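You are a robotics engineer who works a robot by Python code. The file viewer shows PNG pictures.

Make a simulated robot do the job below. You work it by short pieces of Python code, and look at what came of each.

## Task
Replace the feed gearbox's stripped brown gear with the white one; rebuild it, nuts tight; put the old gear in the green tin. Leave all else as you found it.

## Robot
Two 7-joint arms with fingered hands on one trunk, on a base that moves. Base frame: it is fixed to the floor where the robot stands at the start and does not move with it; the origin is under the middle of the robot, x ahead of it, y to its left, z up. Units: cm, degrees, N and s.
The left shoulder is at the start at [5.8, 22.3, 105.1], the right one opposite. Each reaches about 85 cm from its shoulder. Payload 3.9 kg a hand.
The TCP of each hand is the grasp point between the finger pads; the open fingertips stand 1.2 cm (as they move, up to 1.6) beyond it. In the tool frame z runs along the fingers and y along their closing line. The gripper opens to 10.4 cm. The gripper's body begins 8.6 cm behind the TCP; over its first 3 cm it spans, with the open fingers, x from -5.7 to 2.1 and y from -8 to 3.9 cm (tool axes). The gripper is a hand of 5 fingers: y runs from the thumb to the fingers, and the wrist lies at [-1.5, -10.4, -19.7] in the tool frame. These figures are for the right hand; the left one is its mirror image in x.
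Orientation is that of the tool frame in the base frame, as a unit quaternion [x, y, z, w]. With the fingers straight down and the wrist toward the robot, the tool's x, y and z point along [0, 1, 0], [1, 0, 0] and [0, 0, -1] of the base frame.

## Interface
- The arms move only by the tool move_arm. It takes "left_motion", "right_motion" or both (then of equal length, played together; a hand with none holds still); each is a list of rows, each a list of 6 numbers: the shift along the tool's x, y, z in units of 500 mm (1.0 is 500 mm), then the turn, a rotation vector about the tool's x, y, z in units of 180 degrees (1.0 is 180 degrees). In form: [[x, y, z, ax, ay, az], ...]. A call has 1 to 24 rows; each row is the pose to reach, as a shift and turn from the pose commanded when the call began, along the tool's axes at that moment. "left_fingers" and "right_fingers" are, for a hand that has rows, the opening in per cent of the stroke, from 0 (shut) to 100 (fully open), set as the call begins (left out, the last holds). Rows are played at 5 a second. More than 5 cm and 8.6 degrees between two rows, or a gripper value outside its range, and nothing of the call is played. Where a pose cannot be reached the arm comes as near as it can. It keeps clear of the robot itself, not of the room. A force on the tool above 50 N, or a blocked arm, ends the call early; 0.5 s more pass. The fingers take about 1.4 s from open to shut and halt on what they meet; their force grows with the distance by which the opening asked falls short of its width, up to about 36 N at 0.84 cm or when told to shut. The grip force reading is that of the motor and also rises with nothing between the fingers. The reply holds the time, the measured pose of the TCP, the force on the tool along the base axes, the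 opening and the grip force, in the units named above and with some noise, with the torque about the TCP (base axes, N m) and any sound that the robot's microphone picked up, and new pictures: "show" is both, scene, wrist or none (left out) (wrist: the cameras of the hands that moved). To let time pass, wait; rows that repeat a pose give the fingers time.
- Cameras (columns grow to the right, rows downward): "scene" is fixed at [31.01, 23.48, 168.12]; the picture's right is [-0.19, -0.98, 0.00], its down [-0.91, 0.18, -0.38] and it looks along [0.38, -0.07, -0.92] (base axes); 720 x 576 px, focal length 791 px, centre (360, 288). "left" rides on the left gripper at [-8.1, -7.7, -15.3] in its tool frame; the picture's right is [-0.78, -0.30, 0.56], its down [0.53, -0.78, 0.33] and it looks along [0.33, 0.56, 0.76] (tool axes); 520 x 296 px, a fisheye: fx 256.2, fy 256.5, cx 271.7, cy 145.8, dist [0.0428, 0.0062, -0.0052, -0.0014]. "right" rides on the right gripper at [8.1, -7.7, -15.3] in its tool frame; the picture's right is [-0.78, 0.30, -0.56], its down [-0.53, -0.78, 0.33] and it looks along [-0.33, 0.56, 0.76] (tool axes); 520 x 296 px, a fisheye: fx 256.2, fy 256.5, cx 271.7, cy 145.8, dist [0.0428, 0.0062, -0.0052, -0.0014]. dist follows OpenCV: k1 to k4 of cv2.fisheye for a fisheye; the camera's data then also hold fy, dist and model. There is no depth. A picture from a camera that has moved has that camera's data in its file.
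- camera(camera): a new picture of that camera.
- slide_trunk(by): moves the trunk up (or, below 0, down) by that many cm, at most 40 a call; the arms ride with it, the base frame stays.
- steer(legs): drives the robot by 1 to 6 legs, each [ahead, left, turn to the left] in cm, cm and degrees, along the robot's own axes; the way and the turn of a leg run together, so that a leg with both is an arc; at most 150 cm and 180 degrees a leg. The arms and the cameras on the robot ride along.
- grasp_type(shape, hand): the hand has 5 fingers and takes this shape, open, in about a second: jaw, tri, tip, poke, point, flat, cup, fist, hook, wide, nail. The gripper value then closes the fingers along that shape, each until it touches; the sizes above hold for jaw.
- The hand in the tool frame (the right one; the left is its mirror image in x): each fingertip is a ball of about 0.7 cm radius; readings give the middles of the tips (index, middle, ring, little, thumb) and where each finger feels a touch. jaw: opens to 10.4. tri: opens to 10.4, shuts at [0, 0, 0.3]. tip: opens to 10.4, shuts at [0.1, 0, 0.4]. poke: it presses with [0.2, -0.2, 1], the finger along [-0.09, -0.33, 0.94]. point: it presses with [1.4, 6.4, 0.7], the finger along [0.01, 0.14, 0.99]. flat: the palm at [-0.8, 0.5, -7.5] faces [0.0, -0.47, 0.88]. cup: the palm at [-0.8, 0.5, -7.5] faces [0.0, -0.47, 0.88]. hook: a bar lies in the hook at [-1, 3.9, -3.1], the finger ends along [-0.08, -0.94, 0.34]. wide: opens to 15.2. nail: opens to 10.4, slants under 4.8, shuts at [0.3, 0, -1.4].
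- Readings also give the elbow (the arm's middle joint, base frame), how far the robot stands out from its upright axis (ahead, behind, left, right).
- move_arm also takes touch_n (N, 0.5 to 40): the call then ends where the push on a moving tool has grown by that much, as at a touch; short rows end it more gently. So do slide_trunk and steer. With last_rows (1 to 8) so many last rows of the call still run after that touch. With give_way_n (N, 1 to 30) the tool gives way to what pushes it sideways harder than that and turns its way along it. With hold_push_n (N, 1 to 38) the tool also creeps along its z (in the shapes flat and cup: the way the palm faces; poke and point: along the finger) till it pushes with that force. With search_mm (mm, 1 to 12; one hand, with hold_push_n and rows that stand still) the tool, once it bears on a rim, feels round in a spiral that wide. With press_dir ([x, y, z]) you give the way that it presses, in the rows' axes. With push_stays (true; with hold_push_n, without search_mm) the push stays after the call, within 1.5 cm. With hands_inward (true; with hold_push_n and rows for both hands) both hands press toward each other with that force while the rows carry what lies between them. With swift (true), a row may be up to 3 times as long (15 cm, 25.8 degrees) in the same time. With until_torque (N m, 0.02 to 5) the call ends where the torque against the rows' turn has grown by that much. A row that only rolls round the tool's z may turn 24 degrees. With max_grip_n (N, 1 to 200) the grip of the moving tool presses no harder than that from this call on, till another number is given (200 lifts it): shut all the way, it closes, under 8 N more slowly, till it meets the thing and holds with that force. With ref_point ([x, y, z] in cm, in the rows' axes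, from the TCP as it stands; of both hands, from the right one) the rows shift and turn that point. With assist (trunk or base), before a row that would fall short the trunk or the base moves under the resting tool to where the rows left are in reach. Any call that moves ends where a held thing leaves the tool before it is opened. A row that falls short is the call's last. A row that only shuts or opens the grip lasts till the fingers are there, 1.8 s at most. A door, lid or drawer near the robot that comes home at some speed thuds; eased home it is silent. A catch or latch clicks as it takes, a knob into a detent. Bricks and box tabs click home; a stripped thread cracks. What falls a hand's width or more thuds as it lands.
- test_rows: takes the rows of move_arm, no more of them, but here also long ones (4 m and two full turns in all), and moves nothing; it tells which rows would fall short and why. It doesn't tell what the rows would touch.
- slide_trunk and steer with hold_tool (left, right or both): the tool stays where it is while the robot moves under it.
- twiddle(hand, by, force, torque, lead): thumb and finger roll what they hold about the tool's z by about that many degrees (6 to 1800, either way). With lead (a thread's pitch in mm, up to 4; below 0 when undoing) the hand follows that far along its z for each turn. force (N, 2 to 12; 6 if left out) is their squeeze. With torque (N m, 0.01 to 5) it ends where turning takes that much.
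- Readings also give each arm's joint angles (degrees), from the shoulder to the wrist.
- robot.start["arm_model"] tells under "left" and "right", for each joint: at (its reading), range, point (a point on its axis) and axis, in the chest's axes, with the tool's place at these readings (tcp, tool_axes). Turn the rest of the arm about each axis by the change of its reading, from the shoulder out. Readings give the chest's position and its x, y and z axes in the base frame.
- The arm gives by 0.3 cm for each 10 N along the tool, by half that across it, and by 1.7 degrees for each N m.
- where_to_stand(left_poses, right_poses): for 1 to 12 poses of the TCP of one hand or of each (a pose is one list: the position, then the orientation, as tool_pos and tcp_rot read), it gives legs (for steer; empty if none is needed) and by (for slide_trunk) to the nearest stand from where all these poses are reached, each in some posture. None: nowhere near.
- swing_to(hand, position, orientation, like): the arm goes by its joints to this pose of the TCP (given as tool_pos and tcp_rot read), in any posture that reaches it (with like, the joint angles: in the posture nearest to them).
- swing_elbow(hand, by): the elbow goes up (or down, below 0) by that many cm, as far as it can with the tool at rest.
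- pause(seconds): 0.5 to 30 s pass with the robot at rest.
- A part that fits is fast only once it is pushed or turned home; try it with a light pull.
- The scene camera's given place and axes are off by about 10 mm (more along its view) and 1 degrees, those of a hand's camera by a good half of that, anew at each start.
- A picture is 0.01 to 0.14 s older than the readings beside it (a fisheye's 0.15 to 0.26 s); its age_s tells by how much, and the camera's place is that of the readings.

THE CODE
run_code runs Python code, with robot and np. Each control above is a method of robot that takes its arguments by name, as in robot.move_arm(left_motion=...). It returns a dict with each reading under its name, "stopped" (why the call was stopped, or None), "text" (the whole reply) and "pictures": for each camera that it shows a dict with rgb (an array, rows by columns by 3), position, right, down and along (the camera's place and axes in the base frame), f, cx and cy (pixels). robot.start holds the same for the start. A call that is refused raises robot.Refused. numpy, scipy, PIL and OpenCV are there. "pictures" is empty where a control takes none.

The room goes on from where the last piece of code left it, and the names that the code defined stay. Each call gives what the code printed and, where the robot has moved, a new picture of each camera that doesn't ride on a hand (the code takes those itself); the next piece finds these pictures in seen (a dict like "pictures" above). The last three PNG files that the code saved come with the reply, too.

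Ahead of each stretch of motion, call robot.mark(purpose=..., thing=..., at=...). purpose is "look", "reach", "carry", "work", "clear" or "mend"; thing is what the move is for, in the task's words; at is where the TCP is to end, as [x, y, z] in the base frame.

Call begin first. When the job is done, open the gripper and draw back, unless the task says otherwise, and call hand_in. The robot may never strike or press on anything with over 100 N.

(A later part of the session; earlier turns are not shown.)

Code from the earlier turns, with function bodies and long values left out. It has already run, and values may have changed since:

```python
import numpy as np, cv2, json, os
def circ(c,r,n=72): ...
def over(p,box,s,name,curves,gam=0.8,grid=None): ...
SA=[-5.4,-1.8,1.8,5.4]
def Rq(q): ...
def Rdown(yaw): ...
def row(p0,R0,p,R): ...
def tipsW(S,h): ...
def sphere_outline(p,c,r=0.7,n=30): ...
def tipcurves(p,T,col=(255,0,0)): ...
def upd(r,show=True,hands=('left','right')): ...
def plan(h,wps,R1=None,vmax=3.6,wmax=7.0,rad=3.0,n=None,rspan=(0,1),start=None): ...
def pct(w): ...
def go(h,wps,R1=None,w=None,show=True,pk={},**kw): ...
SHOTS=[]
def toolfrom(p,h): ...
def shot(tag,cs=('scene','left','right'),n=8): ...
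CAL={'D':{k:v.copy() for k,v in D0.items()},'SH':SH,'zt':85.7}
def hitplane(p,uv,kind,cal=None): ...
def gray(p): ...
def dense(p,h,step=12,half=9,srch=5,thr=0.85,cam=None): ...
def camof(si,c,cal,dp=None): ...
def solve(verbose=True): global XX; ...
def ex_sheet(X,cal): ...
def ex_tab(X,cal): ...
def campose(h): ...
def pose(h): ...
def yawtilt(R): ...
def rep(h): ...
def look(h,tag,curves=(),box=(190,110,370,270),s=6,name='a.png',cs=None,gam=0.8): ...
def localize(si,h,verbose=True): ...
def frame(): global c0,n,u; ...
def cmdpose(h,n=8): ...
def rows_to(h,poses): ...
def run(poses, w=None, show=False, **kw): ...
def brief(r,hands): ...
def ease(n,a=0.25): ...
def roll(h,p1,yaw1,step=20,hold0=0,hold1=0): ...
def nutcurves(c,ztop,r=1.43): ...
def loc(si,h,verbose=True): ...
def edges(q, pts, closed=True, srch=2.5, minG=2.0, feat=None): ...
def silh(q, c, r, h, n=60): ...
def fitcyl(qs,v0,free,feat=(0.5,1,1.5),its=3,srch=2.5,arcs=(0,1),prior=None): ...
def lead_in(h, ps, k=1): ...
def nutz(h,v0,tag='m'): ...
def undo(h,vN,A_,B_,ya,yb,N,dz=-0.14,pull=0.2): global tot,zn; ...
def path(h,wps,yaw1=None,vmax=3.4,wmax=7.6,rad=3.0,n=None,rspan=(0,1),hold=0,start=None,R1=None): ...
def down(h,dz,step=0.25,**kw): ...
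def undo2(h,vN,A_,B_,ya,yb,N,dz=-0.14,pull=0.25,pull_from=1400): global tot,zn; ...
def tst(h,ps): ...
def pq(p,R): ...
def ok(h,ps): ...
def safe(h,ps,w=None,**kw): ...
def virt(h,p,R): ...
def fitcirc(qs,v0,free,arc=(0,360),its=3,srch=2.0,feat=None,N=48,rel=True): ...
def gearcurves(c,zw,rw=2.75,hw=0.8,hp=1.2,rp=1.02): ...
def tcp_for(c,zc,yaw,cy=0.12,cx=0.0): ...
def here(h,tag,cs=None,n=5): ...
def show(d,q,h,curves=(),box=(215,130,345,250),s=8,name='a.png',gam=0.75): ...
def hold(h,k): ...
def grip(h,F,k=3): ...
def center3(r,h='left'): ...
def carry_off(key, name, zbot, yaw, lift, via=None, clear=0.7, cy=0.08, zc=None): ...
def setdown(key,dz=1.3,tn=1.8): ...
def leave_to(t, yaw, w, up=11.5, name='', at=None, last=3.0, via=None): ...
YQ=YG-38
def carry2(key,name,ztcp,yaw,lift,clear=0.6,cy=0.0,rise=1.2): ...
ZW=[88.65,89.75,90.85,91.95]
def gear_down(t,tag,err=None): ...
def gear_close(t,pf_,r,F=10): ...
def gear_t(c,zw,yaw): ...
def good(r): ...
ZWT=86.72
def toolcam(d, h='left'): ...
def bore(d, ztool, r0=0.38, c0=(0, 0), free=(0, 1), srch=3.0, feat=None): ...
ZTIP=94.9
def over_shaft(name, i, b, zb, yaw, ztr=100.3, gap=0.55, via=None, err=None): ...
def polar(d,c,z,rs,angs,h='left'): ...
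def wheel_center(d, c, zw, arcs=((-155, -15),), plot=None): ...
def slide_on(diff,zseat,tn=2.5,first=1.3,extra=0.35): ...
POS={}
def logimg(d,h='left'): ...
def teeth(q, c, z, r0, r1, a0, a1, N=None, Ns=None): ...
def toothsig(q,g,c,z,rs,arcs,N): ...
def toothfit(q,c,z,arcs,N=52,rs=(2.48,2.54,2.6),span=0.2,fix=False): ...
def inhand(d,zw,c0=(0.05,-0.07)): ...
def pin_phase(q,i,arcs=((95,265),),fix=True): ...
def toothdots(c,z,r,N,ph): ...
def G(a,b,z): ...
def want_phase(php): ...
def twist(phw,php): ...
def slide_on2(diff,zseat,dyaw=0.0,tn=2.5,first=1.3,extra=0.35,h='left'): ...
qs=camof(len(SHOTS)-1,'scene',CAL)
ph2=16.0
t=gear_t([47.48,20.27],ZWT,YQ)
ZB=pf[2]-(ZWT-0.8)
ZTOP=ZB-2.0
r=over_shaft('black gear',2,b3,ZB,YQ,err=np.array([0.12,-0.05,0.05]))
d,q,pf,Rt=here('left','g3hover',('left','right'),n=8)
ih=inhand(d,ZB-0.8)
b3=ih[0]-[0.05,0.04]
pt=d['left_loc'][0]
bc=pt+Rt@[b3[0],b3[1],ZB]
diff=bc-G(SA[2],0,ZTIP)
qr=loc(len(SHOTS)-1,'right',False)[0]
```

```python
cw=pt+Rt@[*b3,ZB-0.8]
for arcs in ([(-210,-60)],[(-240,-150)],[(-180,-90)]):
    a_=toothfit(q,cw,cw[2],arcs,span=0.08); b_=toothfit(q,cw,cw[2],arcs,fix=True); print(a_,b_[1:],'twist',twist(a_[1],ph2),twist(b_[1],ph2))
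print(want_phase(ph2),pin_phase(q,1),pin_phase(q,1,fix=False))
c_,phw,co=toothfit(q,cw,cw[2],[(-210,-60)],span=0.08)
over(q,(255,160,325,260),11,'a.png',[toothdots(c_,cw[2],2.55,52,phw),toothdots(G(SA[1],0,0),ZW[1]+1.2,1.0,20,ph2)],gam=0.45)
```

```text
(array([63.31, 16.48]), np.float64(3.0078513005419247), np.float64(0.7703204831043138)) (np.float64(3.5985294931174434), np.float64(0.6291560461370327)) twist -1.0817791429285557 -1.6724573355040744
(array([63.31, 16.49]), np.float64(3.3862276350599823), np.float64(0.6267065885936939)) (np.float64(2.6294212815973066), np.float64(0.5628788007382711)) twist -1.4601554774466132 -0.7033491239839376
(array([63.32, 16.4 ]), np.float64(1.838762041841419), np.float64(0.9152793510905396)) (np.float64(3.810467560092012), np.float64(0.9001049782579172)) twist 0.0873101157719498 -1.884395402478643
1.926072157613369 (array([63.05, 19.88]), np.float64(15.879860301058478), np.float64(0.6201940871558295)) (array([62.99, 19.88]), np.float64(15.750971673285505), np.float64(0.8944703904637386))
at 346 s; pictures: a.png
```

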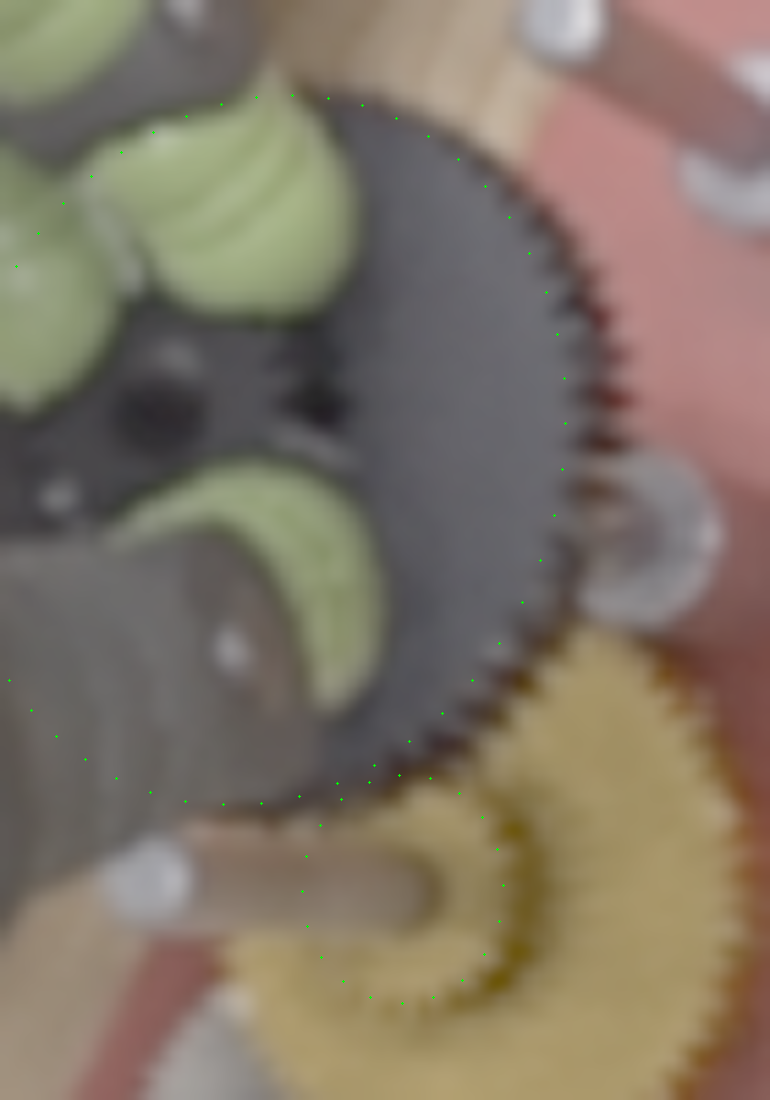

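```python
robot.mark(purpose='work',thing='black gear',at=[float(x) for x in G(SA[2],0,92.3)])
r=slide_on2([-0.04,0.15],ZW[2]-0.8+ZB-0.1,-1.2,tn=3.0)
d,q,pf,Rt=here('left','k_seat',('left','right'))
print('underside',pf[2]-ZB,'seat',ZW[2]-0.8, inhand(d,ZB-0.8))
show(d,q,'left',gearcurves(G(SA[2],0,0),ZW[2]),box=(190,120,380,280),s=6,name='a.png')
qr=loc(len(SHOTS)-1,'right',False)[0]
over(qr,(130,0,260,120),8,'b.png',gearcurves(G(SA[2],0,0),ZW[2]),gam=0.7,grid=20)
```

```text
t 349.9 left [63.39 15.88 92.22] [  0.15   0.13 -36.18] F [0.4, -0.4, 0.4] T [-0.03, -0.04, -0.01] w 1.12 g 9.6 left_touch=[[-0.49, 0.41, 0.46], [0.84, 0.56, 0.31], None, None, [0.17, -1.06, 0.27]]
    ["stopped in row 19 (left hand): the force on the tool changed by as much as was asked; the commanded pose now lies on the row's line, as far along as the tool got"]
  here k_seat 95 loc [63.34 16.03 92.32] [  0.24   0.09 -36.13] cam [63.39 15.88 92.22] cmd [63.24 16.08 92.28] err [ 0.12 -0.09  0.01]
underside 90.05652546555488 seat 90.05 (array([ 0.21, -0.25]), np.float64(3.06), np.float64(0.71))
at 350 s; pictures: scene, a.png, b.png
```

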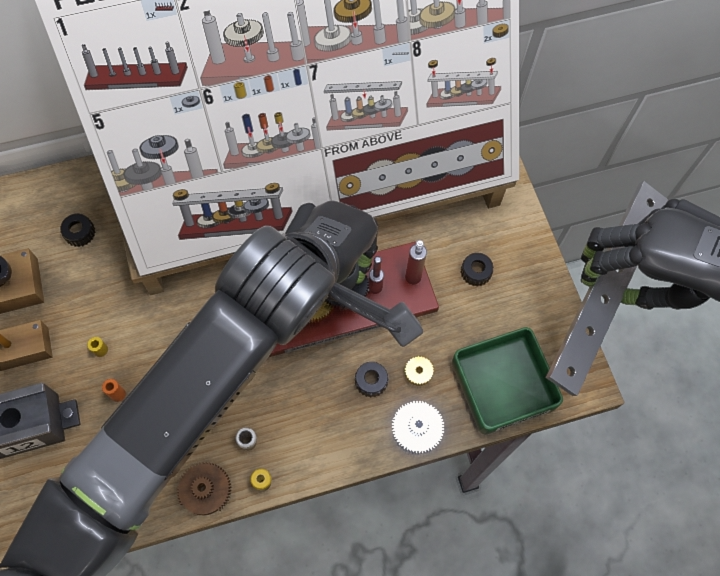

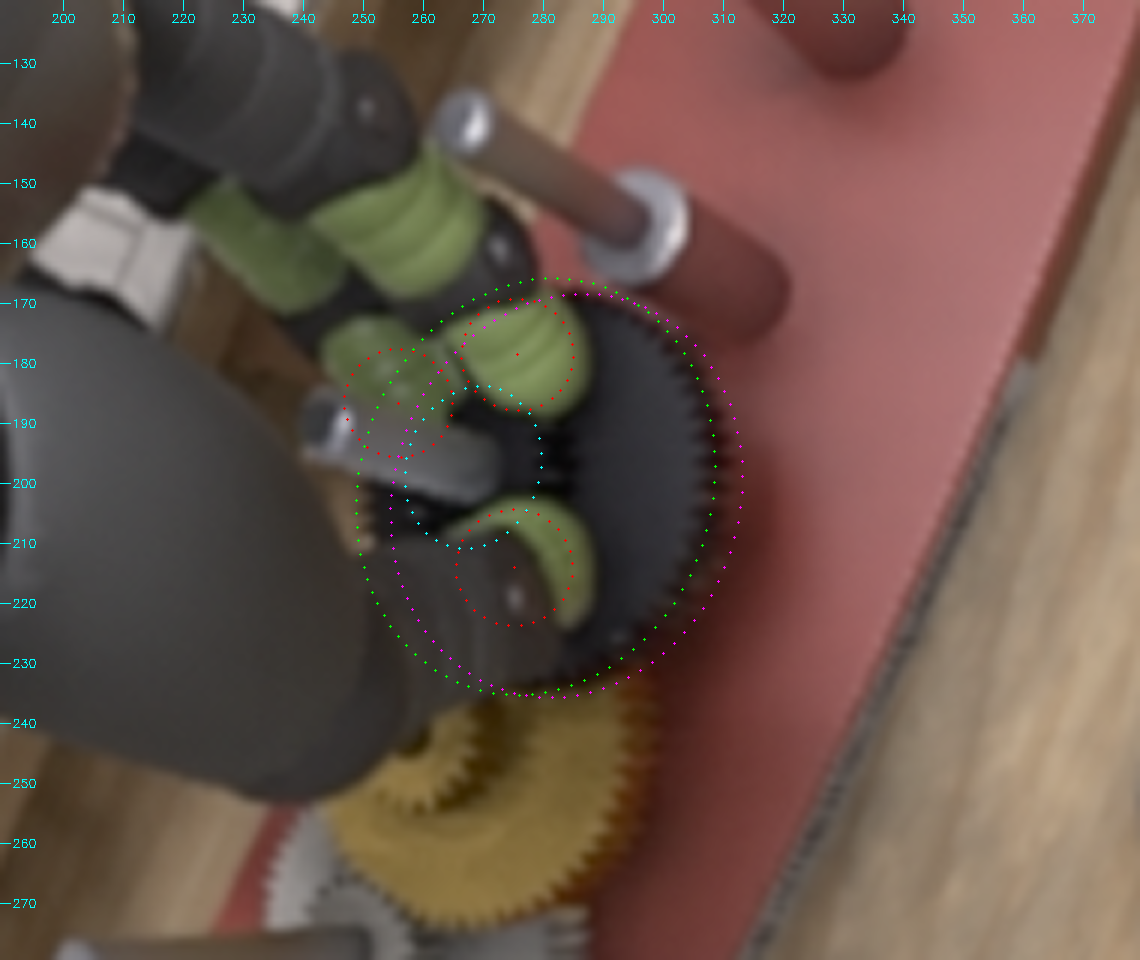

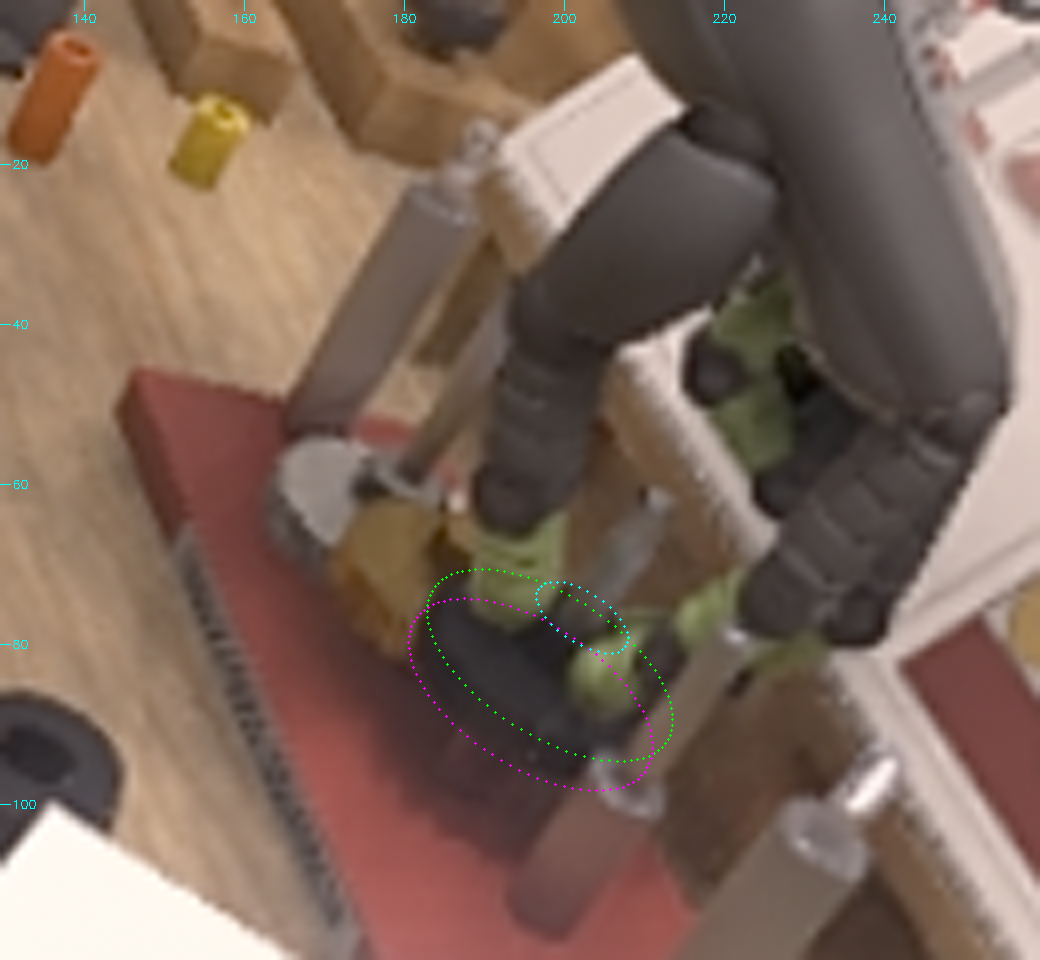

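```python
t=gear_t(POS['g4'],ZWT,YQ)
r=leave_to(t,YQ,3.1,up=7.5,name='grey gear')
d,q,pf,Rt=here('left','g4_pre',('left','right','scene'))
qs=camof(len(SHOTS)-1,'scene',CAL)
c_,ph_,co=toothfit(q,POS['g4'],ZWT,[(-210,-60)],span=0.2); print('g4 tooth centre',c_,ph_,co)
print('bore',fitcirc([q],[*POS['g4'],0.38],[0,1],srch=2.5))
print('black pinion phase scene',pin_phase(qs,2),pin_phase(qs,2,fix=False))
show(d,q,'left',gearcurves(POS['g4'],ZWT)+[circ(POS['g4'],0.38,20)],box=(220,130,370,270),s=7,name='a.png',gam=0.9)
over(qs,(240,240,400,350),7,'b.png',[toothdots(G(SA[2],0,0),ZW[2]+1.2,1.05,20,pin_phase(qs,2)[1])]+gearcurves(G(SA[2],0,0),ZW[2])[:1],gam=0.55)
```

```text
t 354.0 left [47.72 11.9  91.29] [ -0.02   0.11 -34.85] F [-0.1, -0.1, -0.1] T [0.02, 0.03, 0.0] w 3.12 g 0.1
  here g4_pre 96 loc [47.64 11.91 91.34] [ -0.01   0.01 -34.89] cam [47.72 11.9  91.29] cmd [47.57 11.84 91.19] err [0.1  0.07 0.14]
g4 tooth centre [47.49 11.93] 4.069070818768075 0.5594892469812452
bore (array([47.52, 11.87, 87.92,  0.38]), 48, np.float64(0.08))
black pinion phase scene (array([63.26, 16.29]), np.float64(2.93823483300058), np.float64(0.9570117378823635)) (array([63.24, 16.3 ]), np.float64(3.620228367938089), np.float64(0.9921781673127218))
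at 354 s; pictures: scene, a.png, b.png
```

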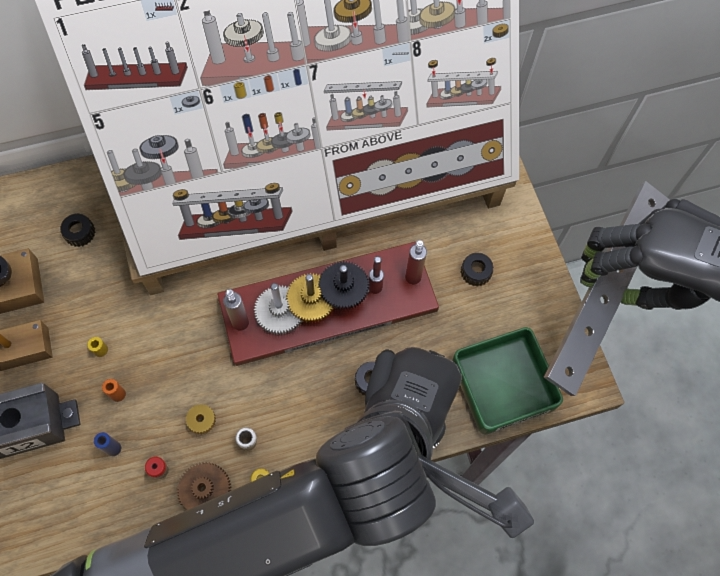

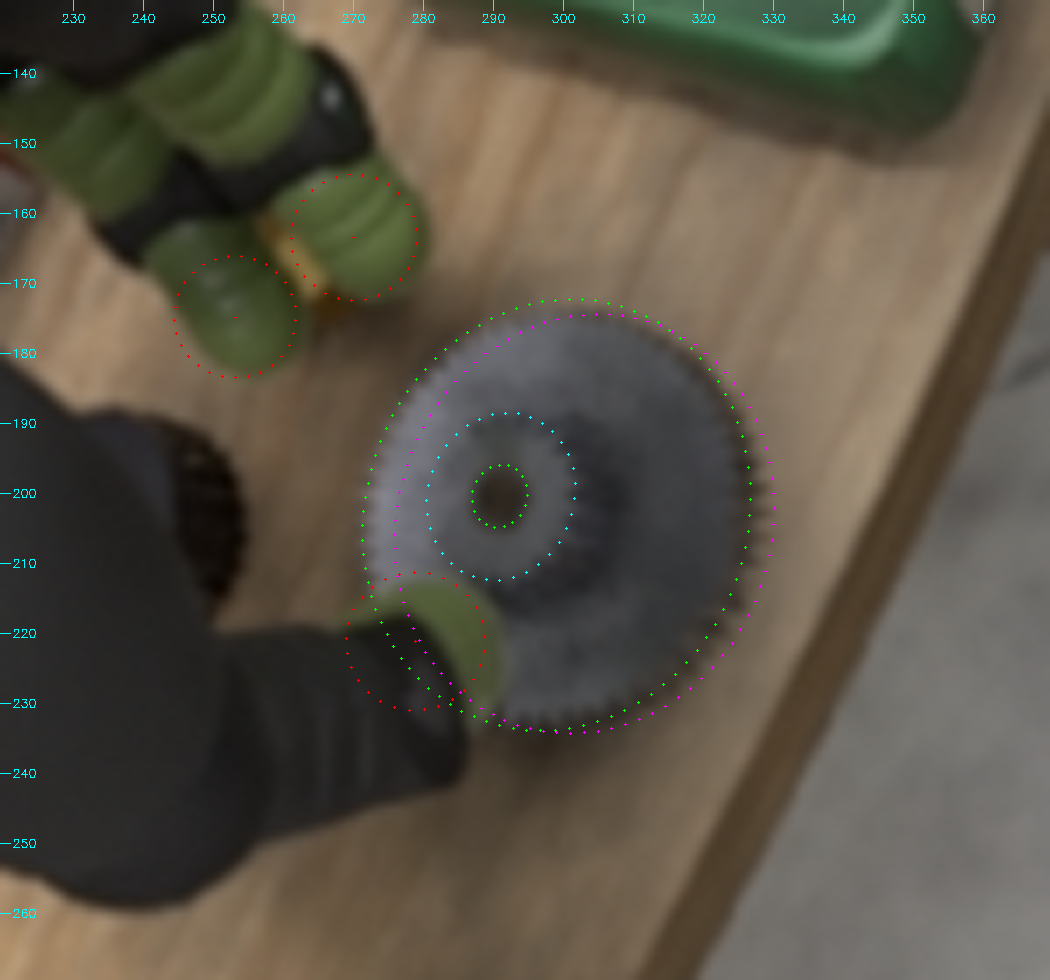

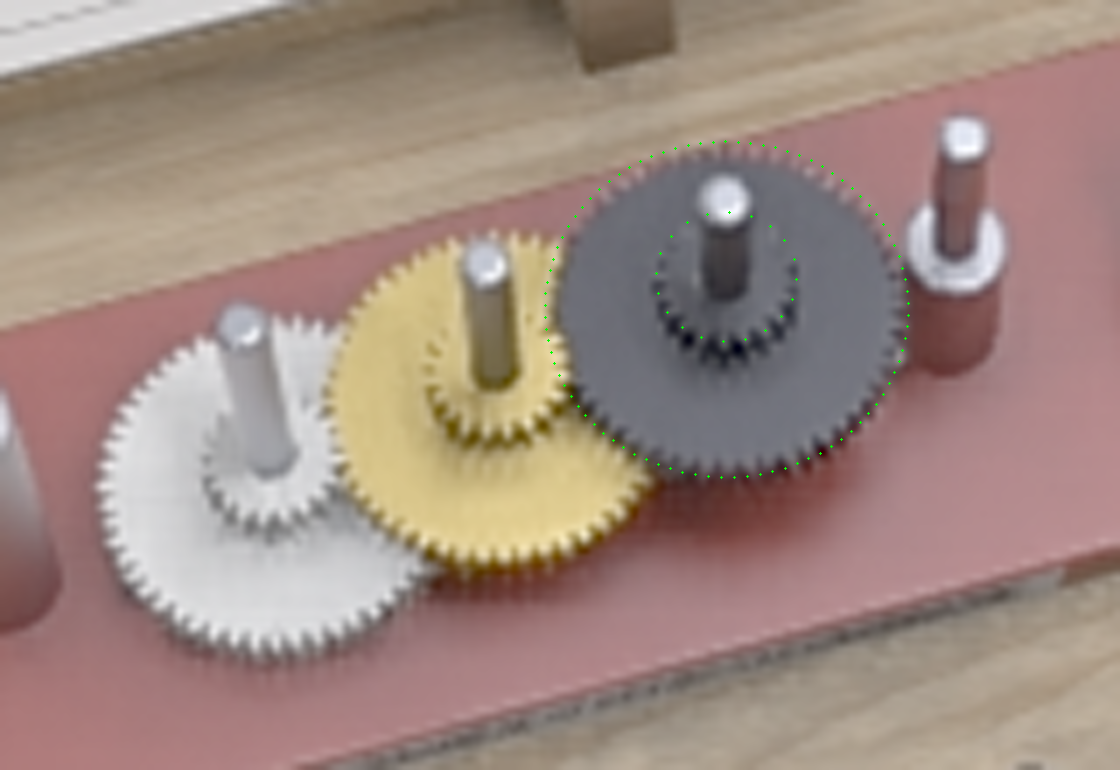

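```python
ph3=3.2
cg=np.array([47.52,11.87])
t=gear_t(cg,ZWT,YQ)
r,d,q,pf,Rt=gear_down(t,'g4down2',err=np.array([0.06,0.04,0.06]))
if np.abs(pf-t).max()<0.2:
    r=gear_close(t,pf,r)
    d,q,pf,Rt=here('left','g4grip')
    ZB=pf[2]-(ZWT-0.8); ZTOP=ZB-2.0
    print('good',good(r),'ZB',ZB,'inhand',inhand(d,ZB-0.8),'bore',bore(logimg(d),ZTOP)[0], 'table centre in tool',Rt.T@(np.array([*cg,pf[2]])-pf))
show(d,q,'left',gearcurves(cg,ZWT)+[circ([*cg,ZWT+1.2],0.38,20)],box=(230,145,330,245),s=9,name='a.png',gam=0.6)
```

```text
t 355.3 left [47.58 11.87 88.22] [ -0.16   0.13 -34.81] F [0.2, 0.4, 0.4] T [0.02, 0.02, -0.01] w 3.12 g 0.1 left_mean force=[0.23, 0.16, 0.0]
  here g4down2 97 loc [47.53 11.87 88.16] [ -0.02   0.07 -34.86] cam [47.58 11.87 88.22] cmd [47.48 11.82 88.13] err [0.07 0.05 0.05]
  off [ 0.01  0.01 -0.01]
  shift [-0.01 -0.01  0.  ]
t 357.0 left [47.64 11.84 88.22] [ -0.14   0.1  -34.84] F [-0.5, 1.1, 0.8] T [-0.01, -0.02, -0.01] w 1.09 g 7.4 left_mean force=[-0.33, -0.01, 0.31] left_touch=[[-0.58, 0.57, 0.37], [0.65, 0.73, 0.42], None, None, [0.08, -0.87, 0.32]]
  tips [[-0.8, 1.09, 0.41], [0.77, 1.35, 0.41], [-0.01, -1.38, 0.29]] (array([0.18, 0.04]), np.float64(1.4347694763492809))
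  here g4grip 98 loc [47.51 11.85 88.18] [  0.     0.04 -34.9 ] cam [47.64 11.84 88.22] cmd [47.47 11.81 88.13] err [0.08 0.04 0.06]
good True ZB 2.271583433343622 inhand (array([-0.16,  0.08]), np.float64(2.69), np.float64(0.39)) bore [ 0.11 -0.08  0.27] table centre in tool [-0.   -0.04  0.  ]
at 357 s; pictures: scene, a.png
```

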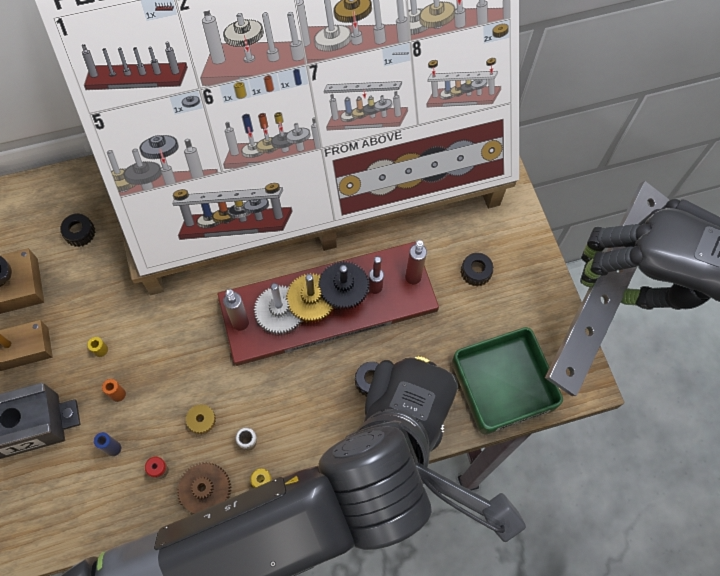

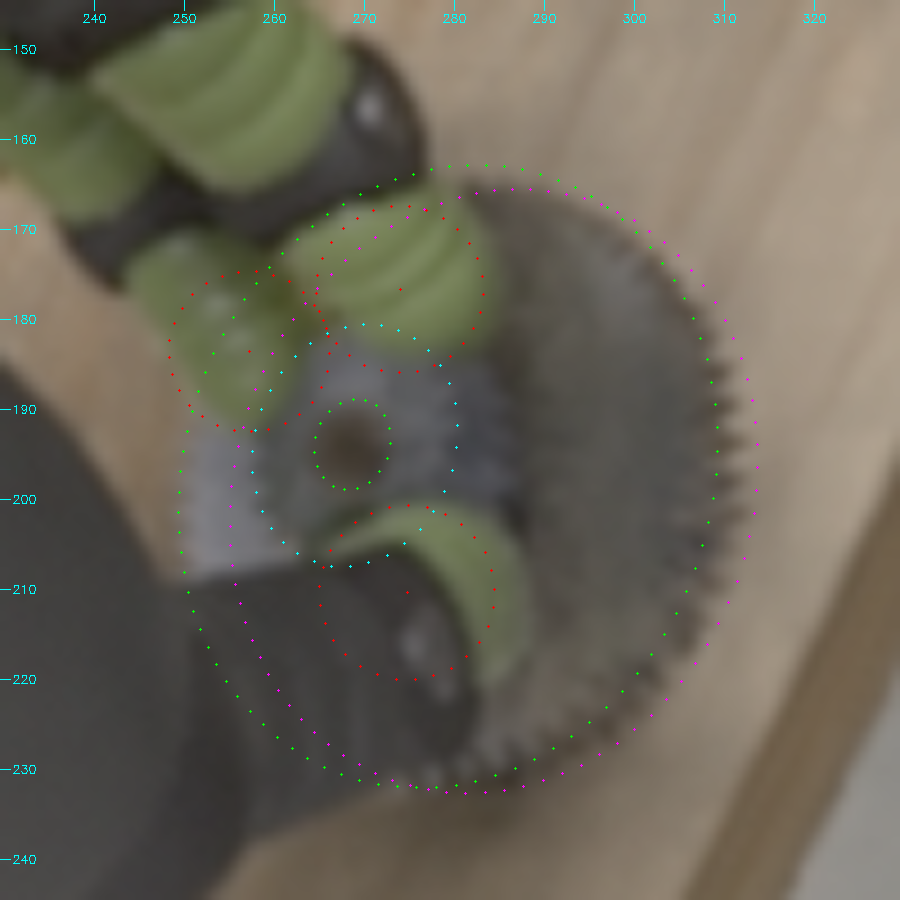

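```python
b4=np.array([0.1,-0.05])
r=over_shaft('grey gear',3,b4,ZB,YQ,err=np.array([0.17,-0.04,0.04]))
d,q,pf,Rt=here('left','g4hover',('left','right'),n=8)
ih=inhand(d,ZB-0.8); bo=bore(logimg(d),ZTOP); print('inhand',ih,'bore',bo[0],bo[2:],center3(r),good(r))
b4=bo[0][:2]
pt=d['left_loc'][0]
bc=pt+Rt@[b4[0],b4[1],ZB]; diff=bc-G(SA[3],0,ZTIP); print('diff',diff)
for i in (0,1,2): print(i,fitcirc([q],[*G(SA[i],0,ZTIP),0.33],[0,1],srch=2.0)[0]-[*G(SA[i],0,ZTIP),0])
over(q,(235,130,335,275),8,'a.png',[circ(G(SA[i],0,ZTIP),0.33,24) for i in range(4)]+[circ(pt+Rt@[*b4,ZTOP],0.38,24)]+[circ(pt+Rt@[*b4,ZB-0.8],2.7,90),(circ(pt+Rt@[*b4,ZB],2.7,90),(255,0,255))],gam=0.6)
qr=loc(len(SHOTS)-1,'right',False)[0]
over(qr,(185,40,255,115),14,'b.png',[circ(G(SA[i],0,ZTIP),0.33,24) for i in range(4)]+[circ(pt+Rt@[*b4,ZB-0.8],2.7,90),(circ(pt+Rt@[*b4,ZB],2.7,90),(255,0,255))],gam=0.6)
cw=pt+Rt@[*b4,ZB-0.8]
for arcs in ([(-210,-60)],[(-240,-150)],[(-180,-90)]):
    a_=toothfit(q,cw,cw[2],arcs,span=0.08); b_=toothfit(q,cw,cw[2],arcs,fix=True); print(a_,b_[1:],'twist',twist(a_[1],ph3),twist(b_[1],ph3))
```

```text
t 360.8 left [63.34 12.72 97.89] [ -0.09   0.08 -34.93] F [-0.1, 0.2, -0.9] T [0.03, 0.0, 0.0] w 0.9 g 9.7 left_mean force=[0.09, 0.02, -1.36] left_touch=[[-0.51, 0.65, 0.35], [0.71, 0.87, 0.41], None, None, [0.16, -0.86, 0.32]]
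  here g4hover 99 loc [63.38 12.72 97.83] [ -0.06   0.07 -34.89] cam [63.34 12.72 97.89] cmd [63.29 12.62 97.68] err [0.08 0.1  0.17]
inhand (array([0.16, 0.03]), np.float64(3.72), np.float64(0.72)) bore [-0.05  0.56  0.27] (17, np.float64(0.12)) (array([0.09, 0.07]), np.float64(1.4557090701486617)) True
diff [ 0.34 -0.34  0.66]
0 [-0.09 -0.13  0.    0.33]
1 [-0.   -0.    0.    0.33]
2 [ 0.04 -0.    0.    0.33]
(array([63.61, 12.44]), np.float64(1.8041332365707459), np.float64(0.32312649830222295)) (np.float64(4.832122805157233), np.float64(0.20856544374056338)) twist -1.8780610789573764 2.017026275533059
(array([63.72, 12.04]), np.float64(0.24489548032070593), np.float64(0.3905358462561517)) (np.float64(6.828261838798557), np.float64(0.18463478317740983)) twist -0.3188233227073365 0.020887241891735187
(array([63.51, 12.79]), np.float64(2.6787178895737584), np.float64(0.8205164531754634)) (np.float64(4.749969970910832), np.float64(0.41455613692219256)) twist -2.7526457319603894 2.0991791097794605
at 361 s; pictures: scene, a.png, b.png
```

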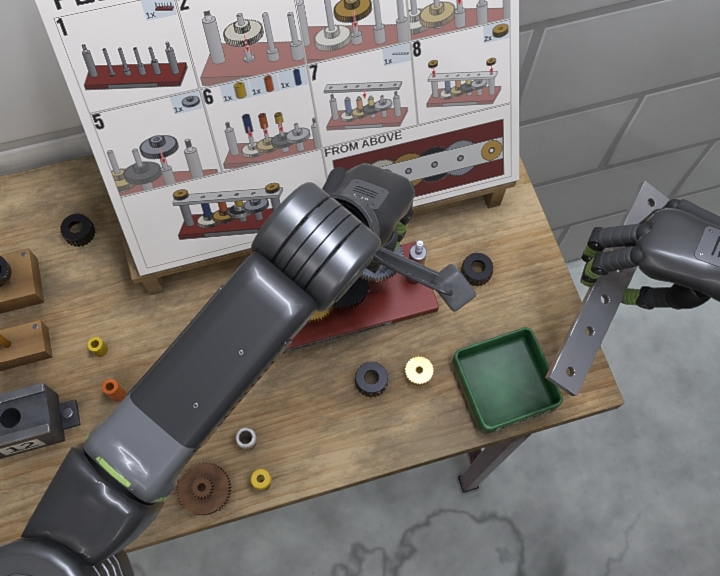

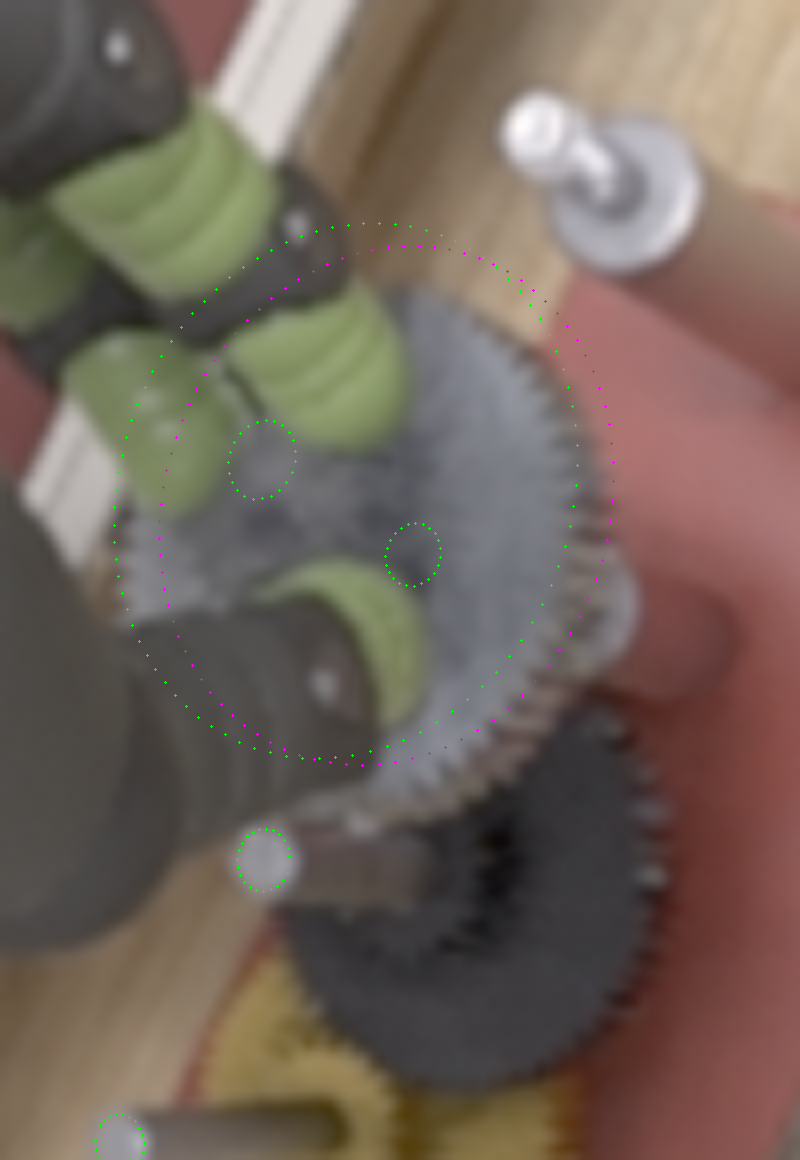

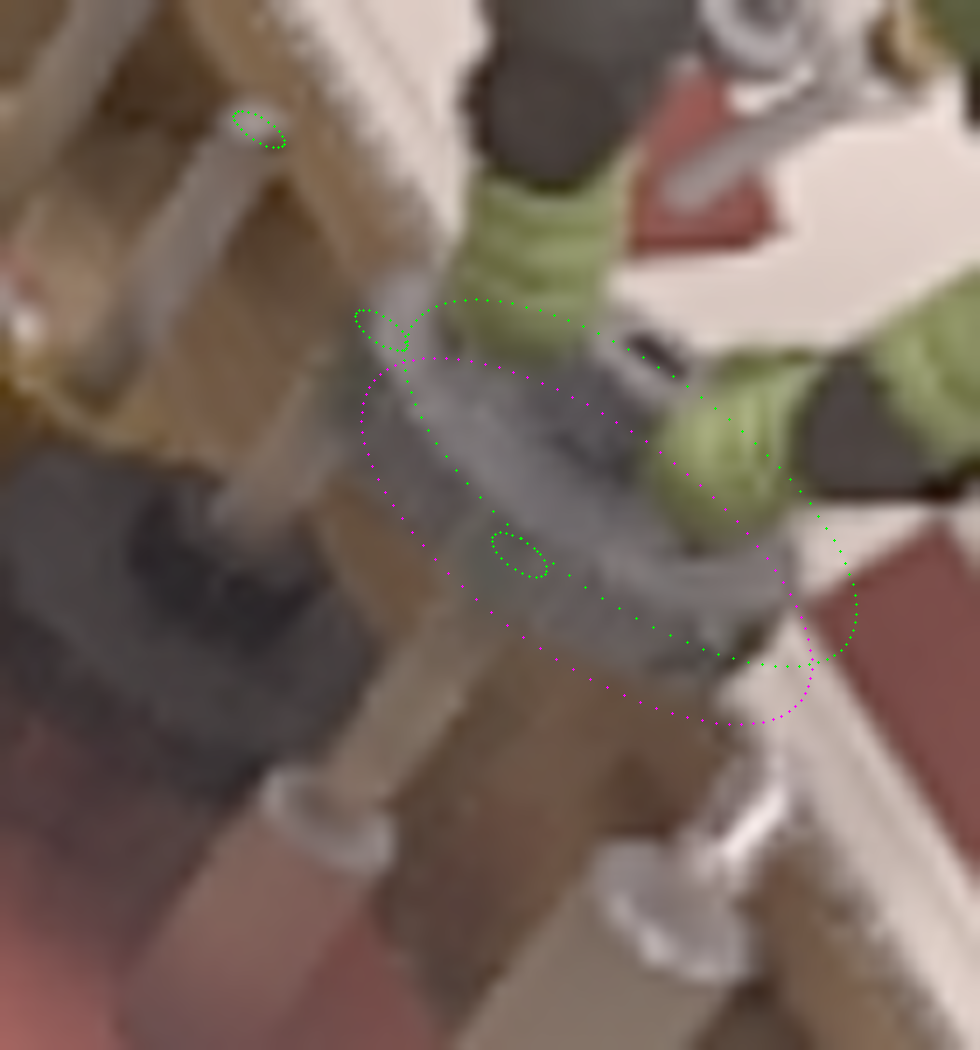

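```python
b4=ih[0]-[0.05,0.04]
bc=pt+Rt@[b4[0],b4[1],ZB]; diff=bc-G(SA[3],0,ZTIP); print('diff',diff)
cw=pt+Rt@[*b4,ZB-0.8]
for arcs in ([(-210,-60)],[(-240,-150)],[(-180,-90)],[(-260,-100)]):
    a_=toothfit(q,cw,cw[2],arcs,span=0.08); b_=toothfit(q,cw,cw[2],arcs,fix=True); print(a_,b_[1:],'twist',twist(a_[1],ph3),twist(b_[1],ph3))
c_,phw,co=toothfit(q,cw,cw[2],[(-240,-90)],span=0.08)
over(q,(240,155,330,255),11,'a.png',[circ(pt+Rt@[*b4,ZTOP],0.38,24),toothdots(c_,cw[2],2.6,52,phw),(circ(pt+Rt@[*b4,ZB],2.7,90),(255,0,255))],gam=0.8)
over(qr,(185,40,255,115),14,'b.png',[circ(G(SA[i],0,ZTIP),0.33,24) for i in range(4)]+[circ(pt+Rt@[*b4,ZTOP],0.38,24),circ(pt+Rt@[*b4,ZB-0.8],2.7,90),(circ(pt+Rt@[*b4,ZB],2.7,90),(255,0,255))],gam=0.6)
```

```text
diff [-0.04  0.12  0.66]
(array([63.5 , 12.82]), np.float64(3.3274188980831623), np.float64(0.740357073498568)) (np.float64(3.9420036650538437), np.float64(0.5477491528653172)) twist -3.4013467404697932 2.9071454156364487
(array([63.47, 12.96]), np.float64(5.90678587269506), np.float64(0.7891880339139319)) (np.float64(2.7611941906725357), np.float64(0.6574765968990667)) twist 0.942363207995232 -2.835122033059166
(array([63.51, 12.79]), np.float64(2.6747688679667956), np.float64(0.820525502260543)) (np.float64(4.2289364956833815), np.float64(0.7746949142911546)) twist -2.7486967103534266 2.620212585006911
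(array([63.46, 12.89]), np.float64(4.715725277933668), np.float64(0.7151627369263187)) (np.float64(3.5163078790979196), np.float64(0.5576665317173604)) twist 2.1334238027566244 3.332841201592373
at 361 s; pictures: a.png, b.png
```

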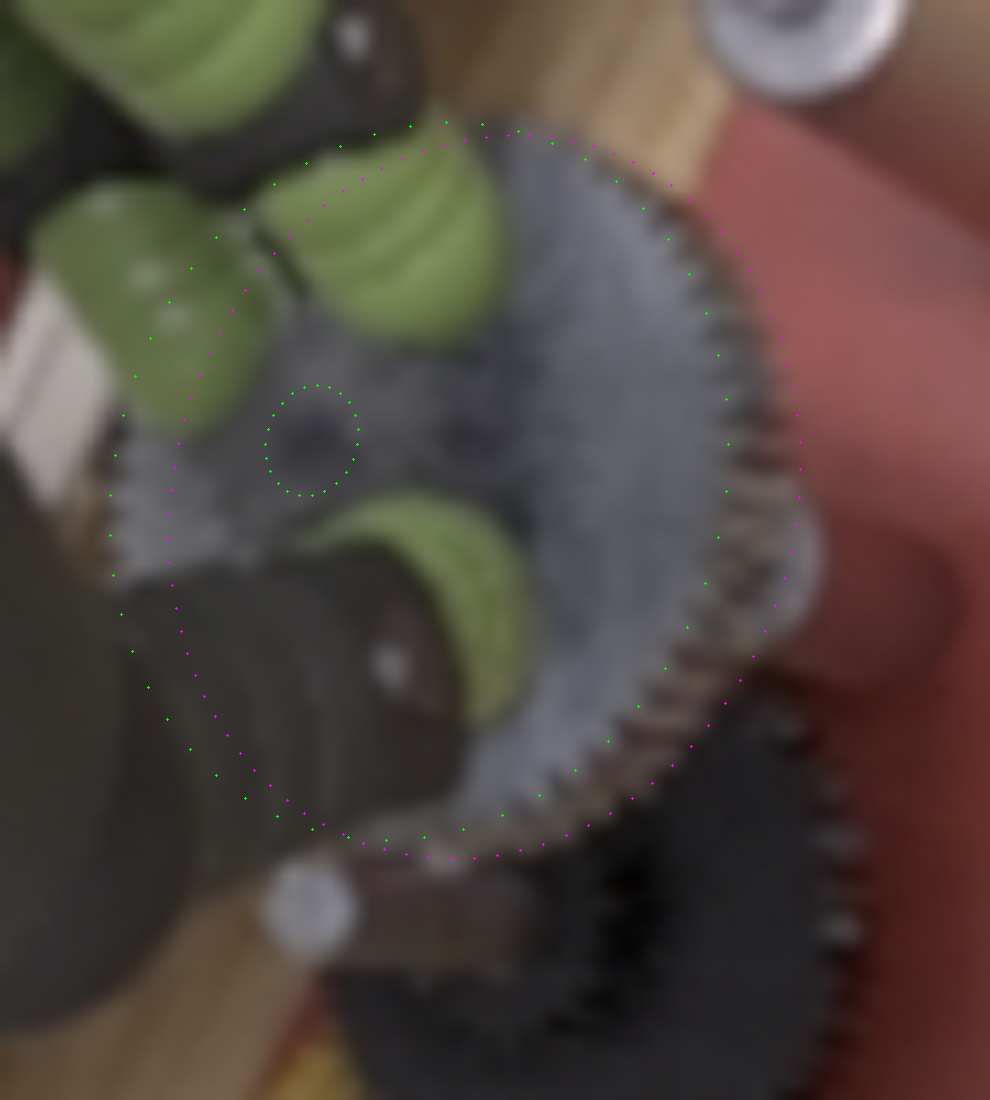

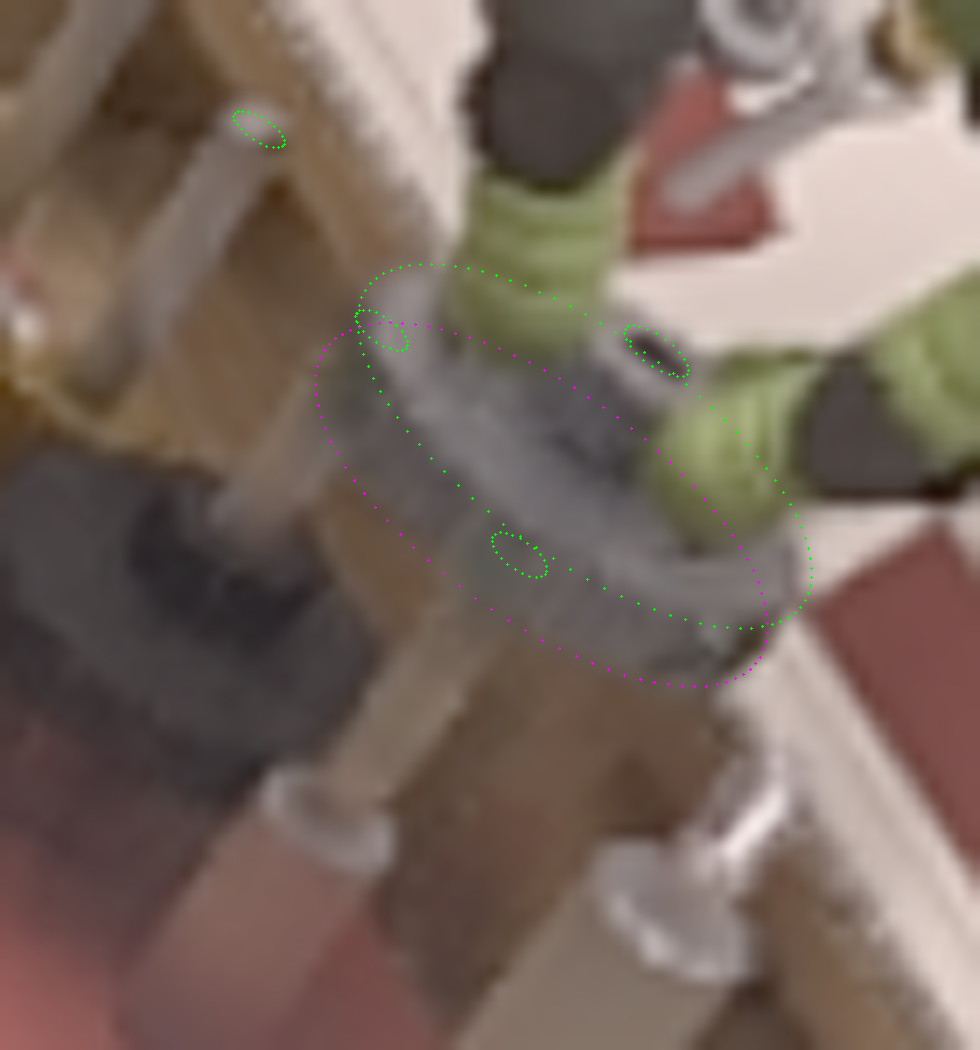

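```python
robot.mark(purpose='work',thing='grey gear',at=[float(x) for x in G(SA[3],0,93.4)])
r=slide_on2([-0.02,0.06],ZW[3]-0.8+ZB-0.1,3.2,tn=3.0)
d,q,pf,Rt=here('left','gr_seat',('left','right'))
print('underside',pf[2]-ZB,'seat',ZW[3]-0.8, inhand(d,ZB-0.8))
show(d,q,'left',gearcurves(G(SA[3],0,0),ZW[3]),box=(190,120,380,280),s=6,name='a.png')
qr=loc(len(SHOTS)-1,'right',False)[0]
over(qr,(140,10,270,130),8,'b.png',gearcurves(G(SA[3],0,0),ZW[3]),gam=0.7,grid=20)
```

```text
t 364.7 left [63.38 12.45 93.48] [ -0.06  -0.09 -31.78] F [-0.9, -1.0, 0.3] T [0.0, 0.02, 0.0] w 1.1 g 10.3 left_touch=[[-0.48, 0.65, 0.39], [0.83, 0.8, 0.39], None, None, [0.24, -0.89, 0.28]]
    ["stopped in row 16 (left hand): the force on the tool changed by as much as was asked; the commanded pose now lies on the row's line, as far along as the tool got"]
  here gr_seat 100 loc [63.41 12.47 93.41] [ -0.05  -0.22 -31.78] cam [63.38 12.45 93.48] cmd [63.28 12.55 93.29] err [ 0.12 -0.08  0.14]
underside 91.15956520951046 seat 91.15 (array([ 0.27, -0.03]), np.float64(2.74), np.float64(0.77))
at 365 s; pictures: scene, a.png, b.png
```

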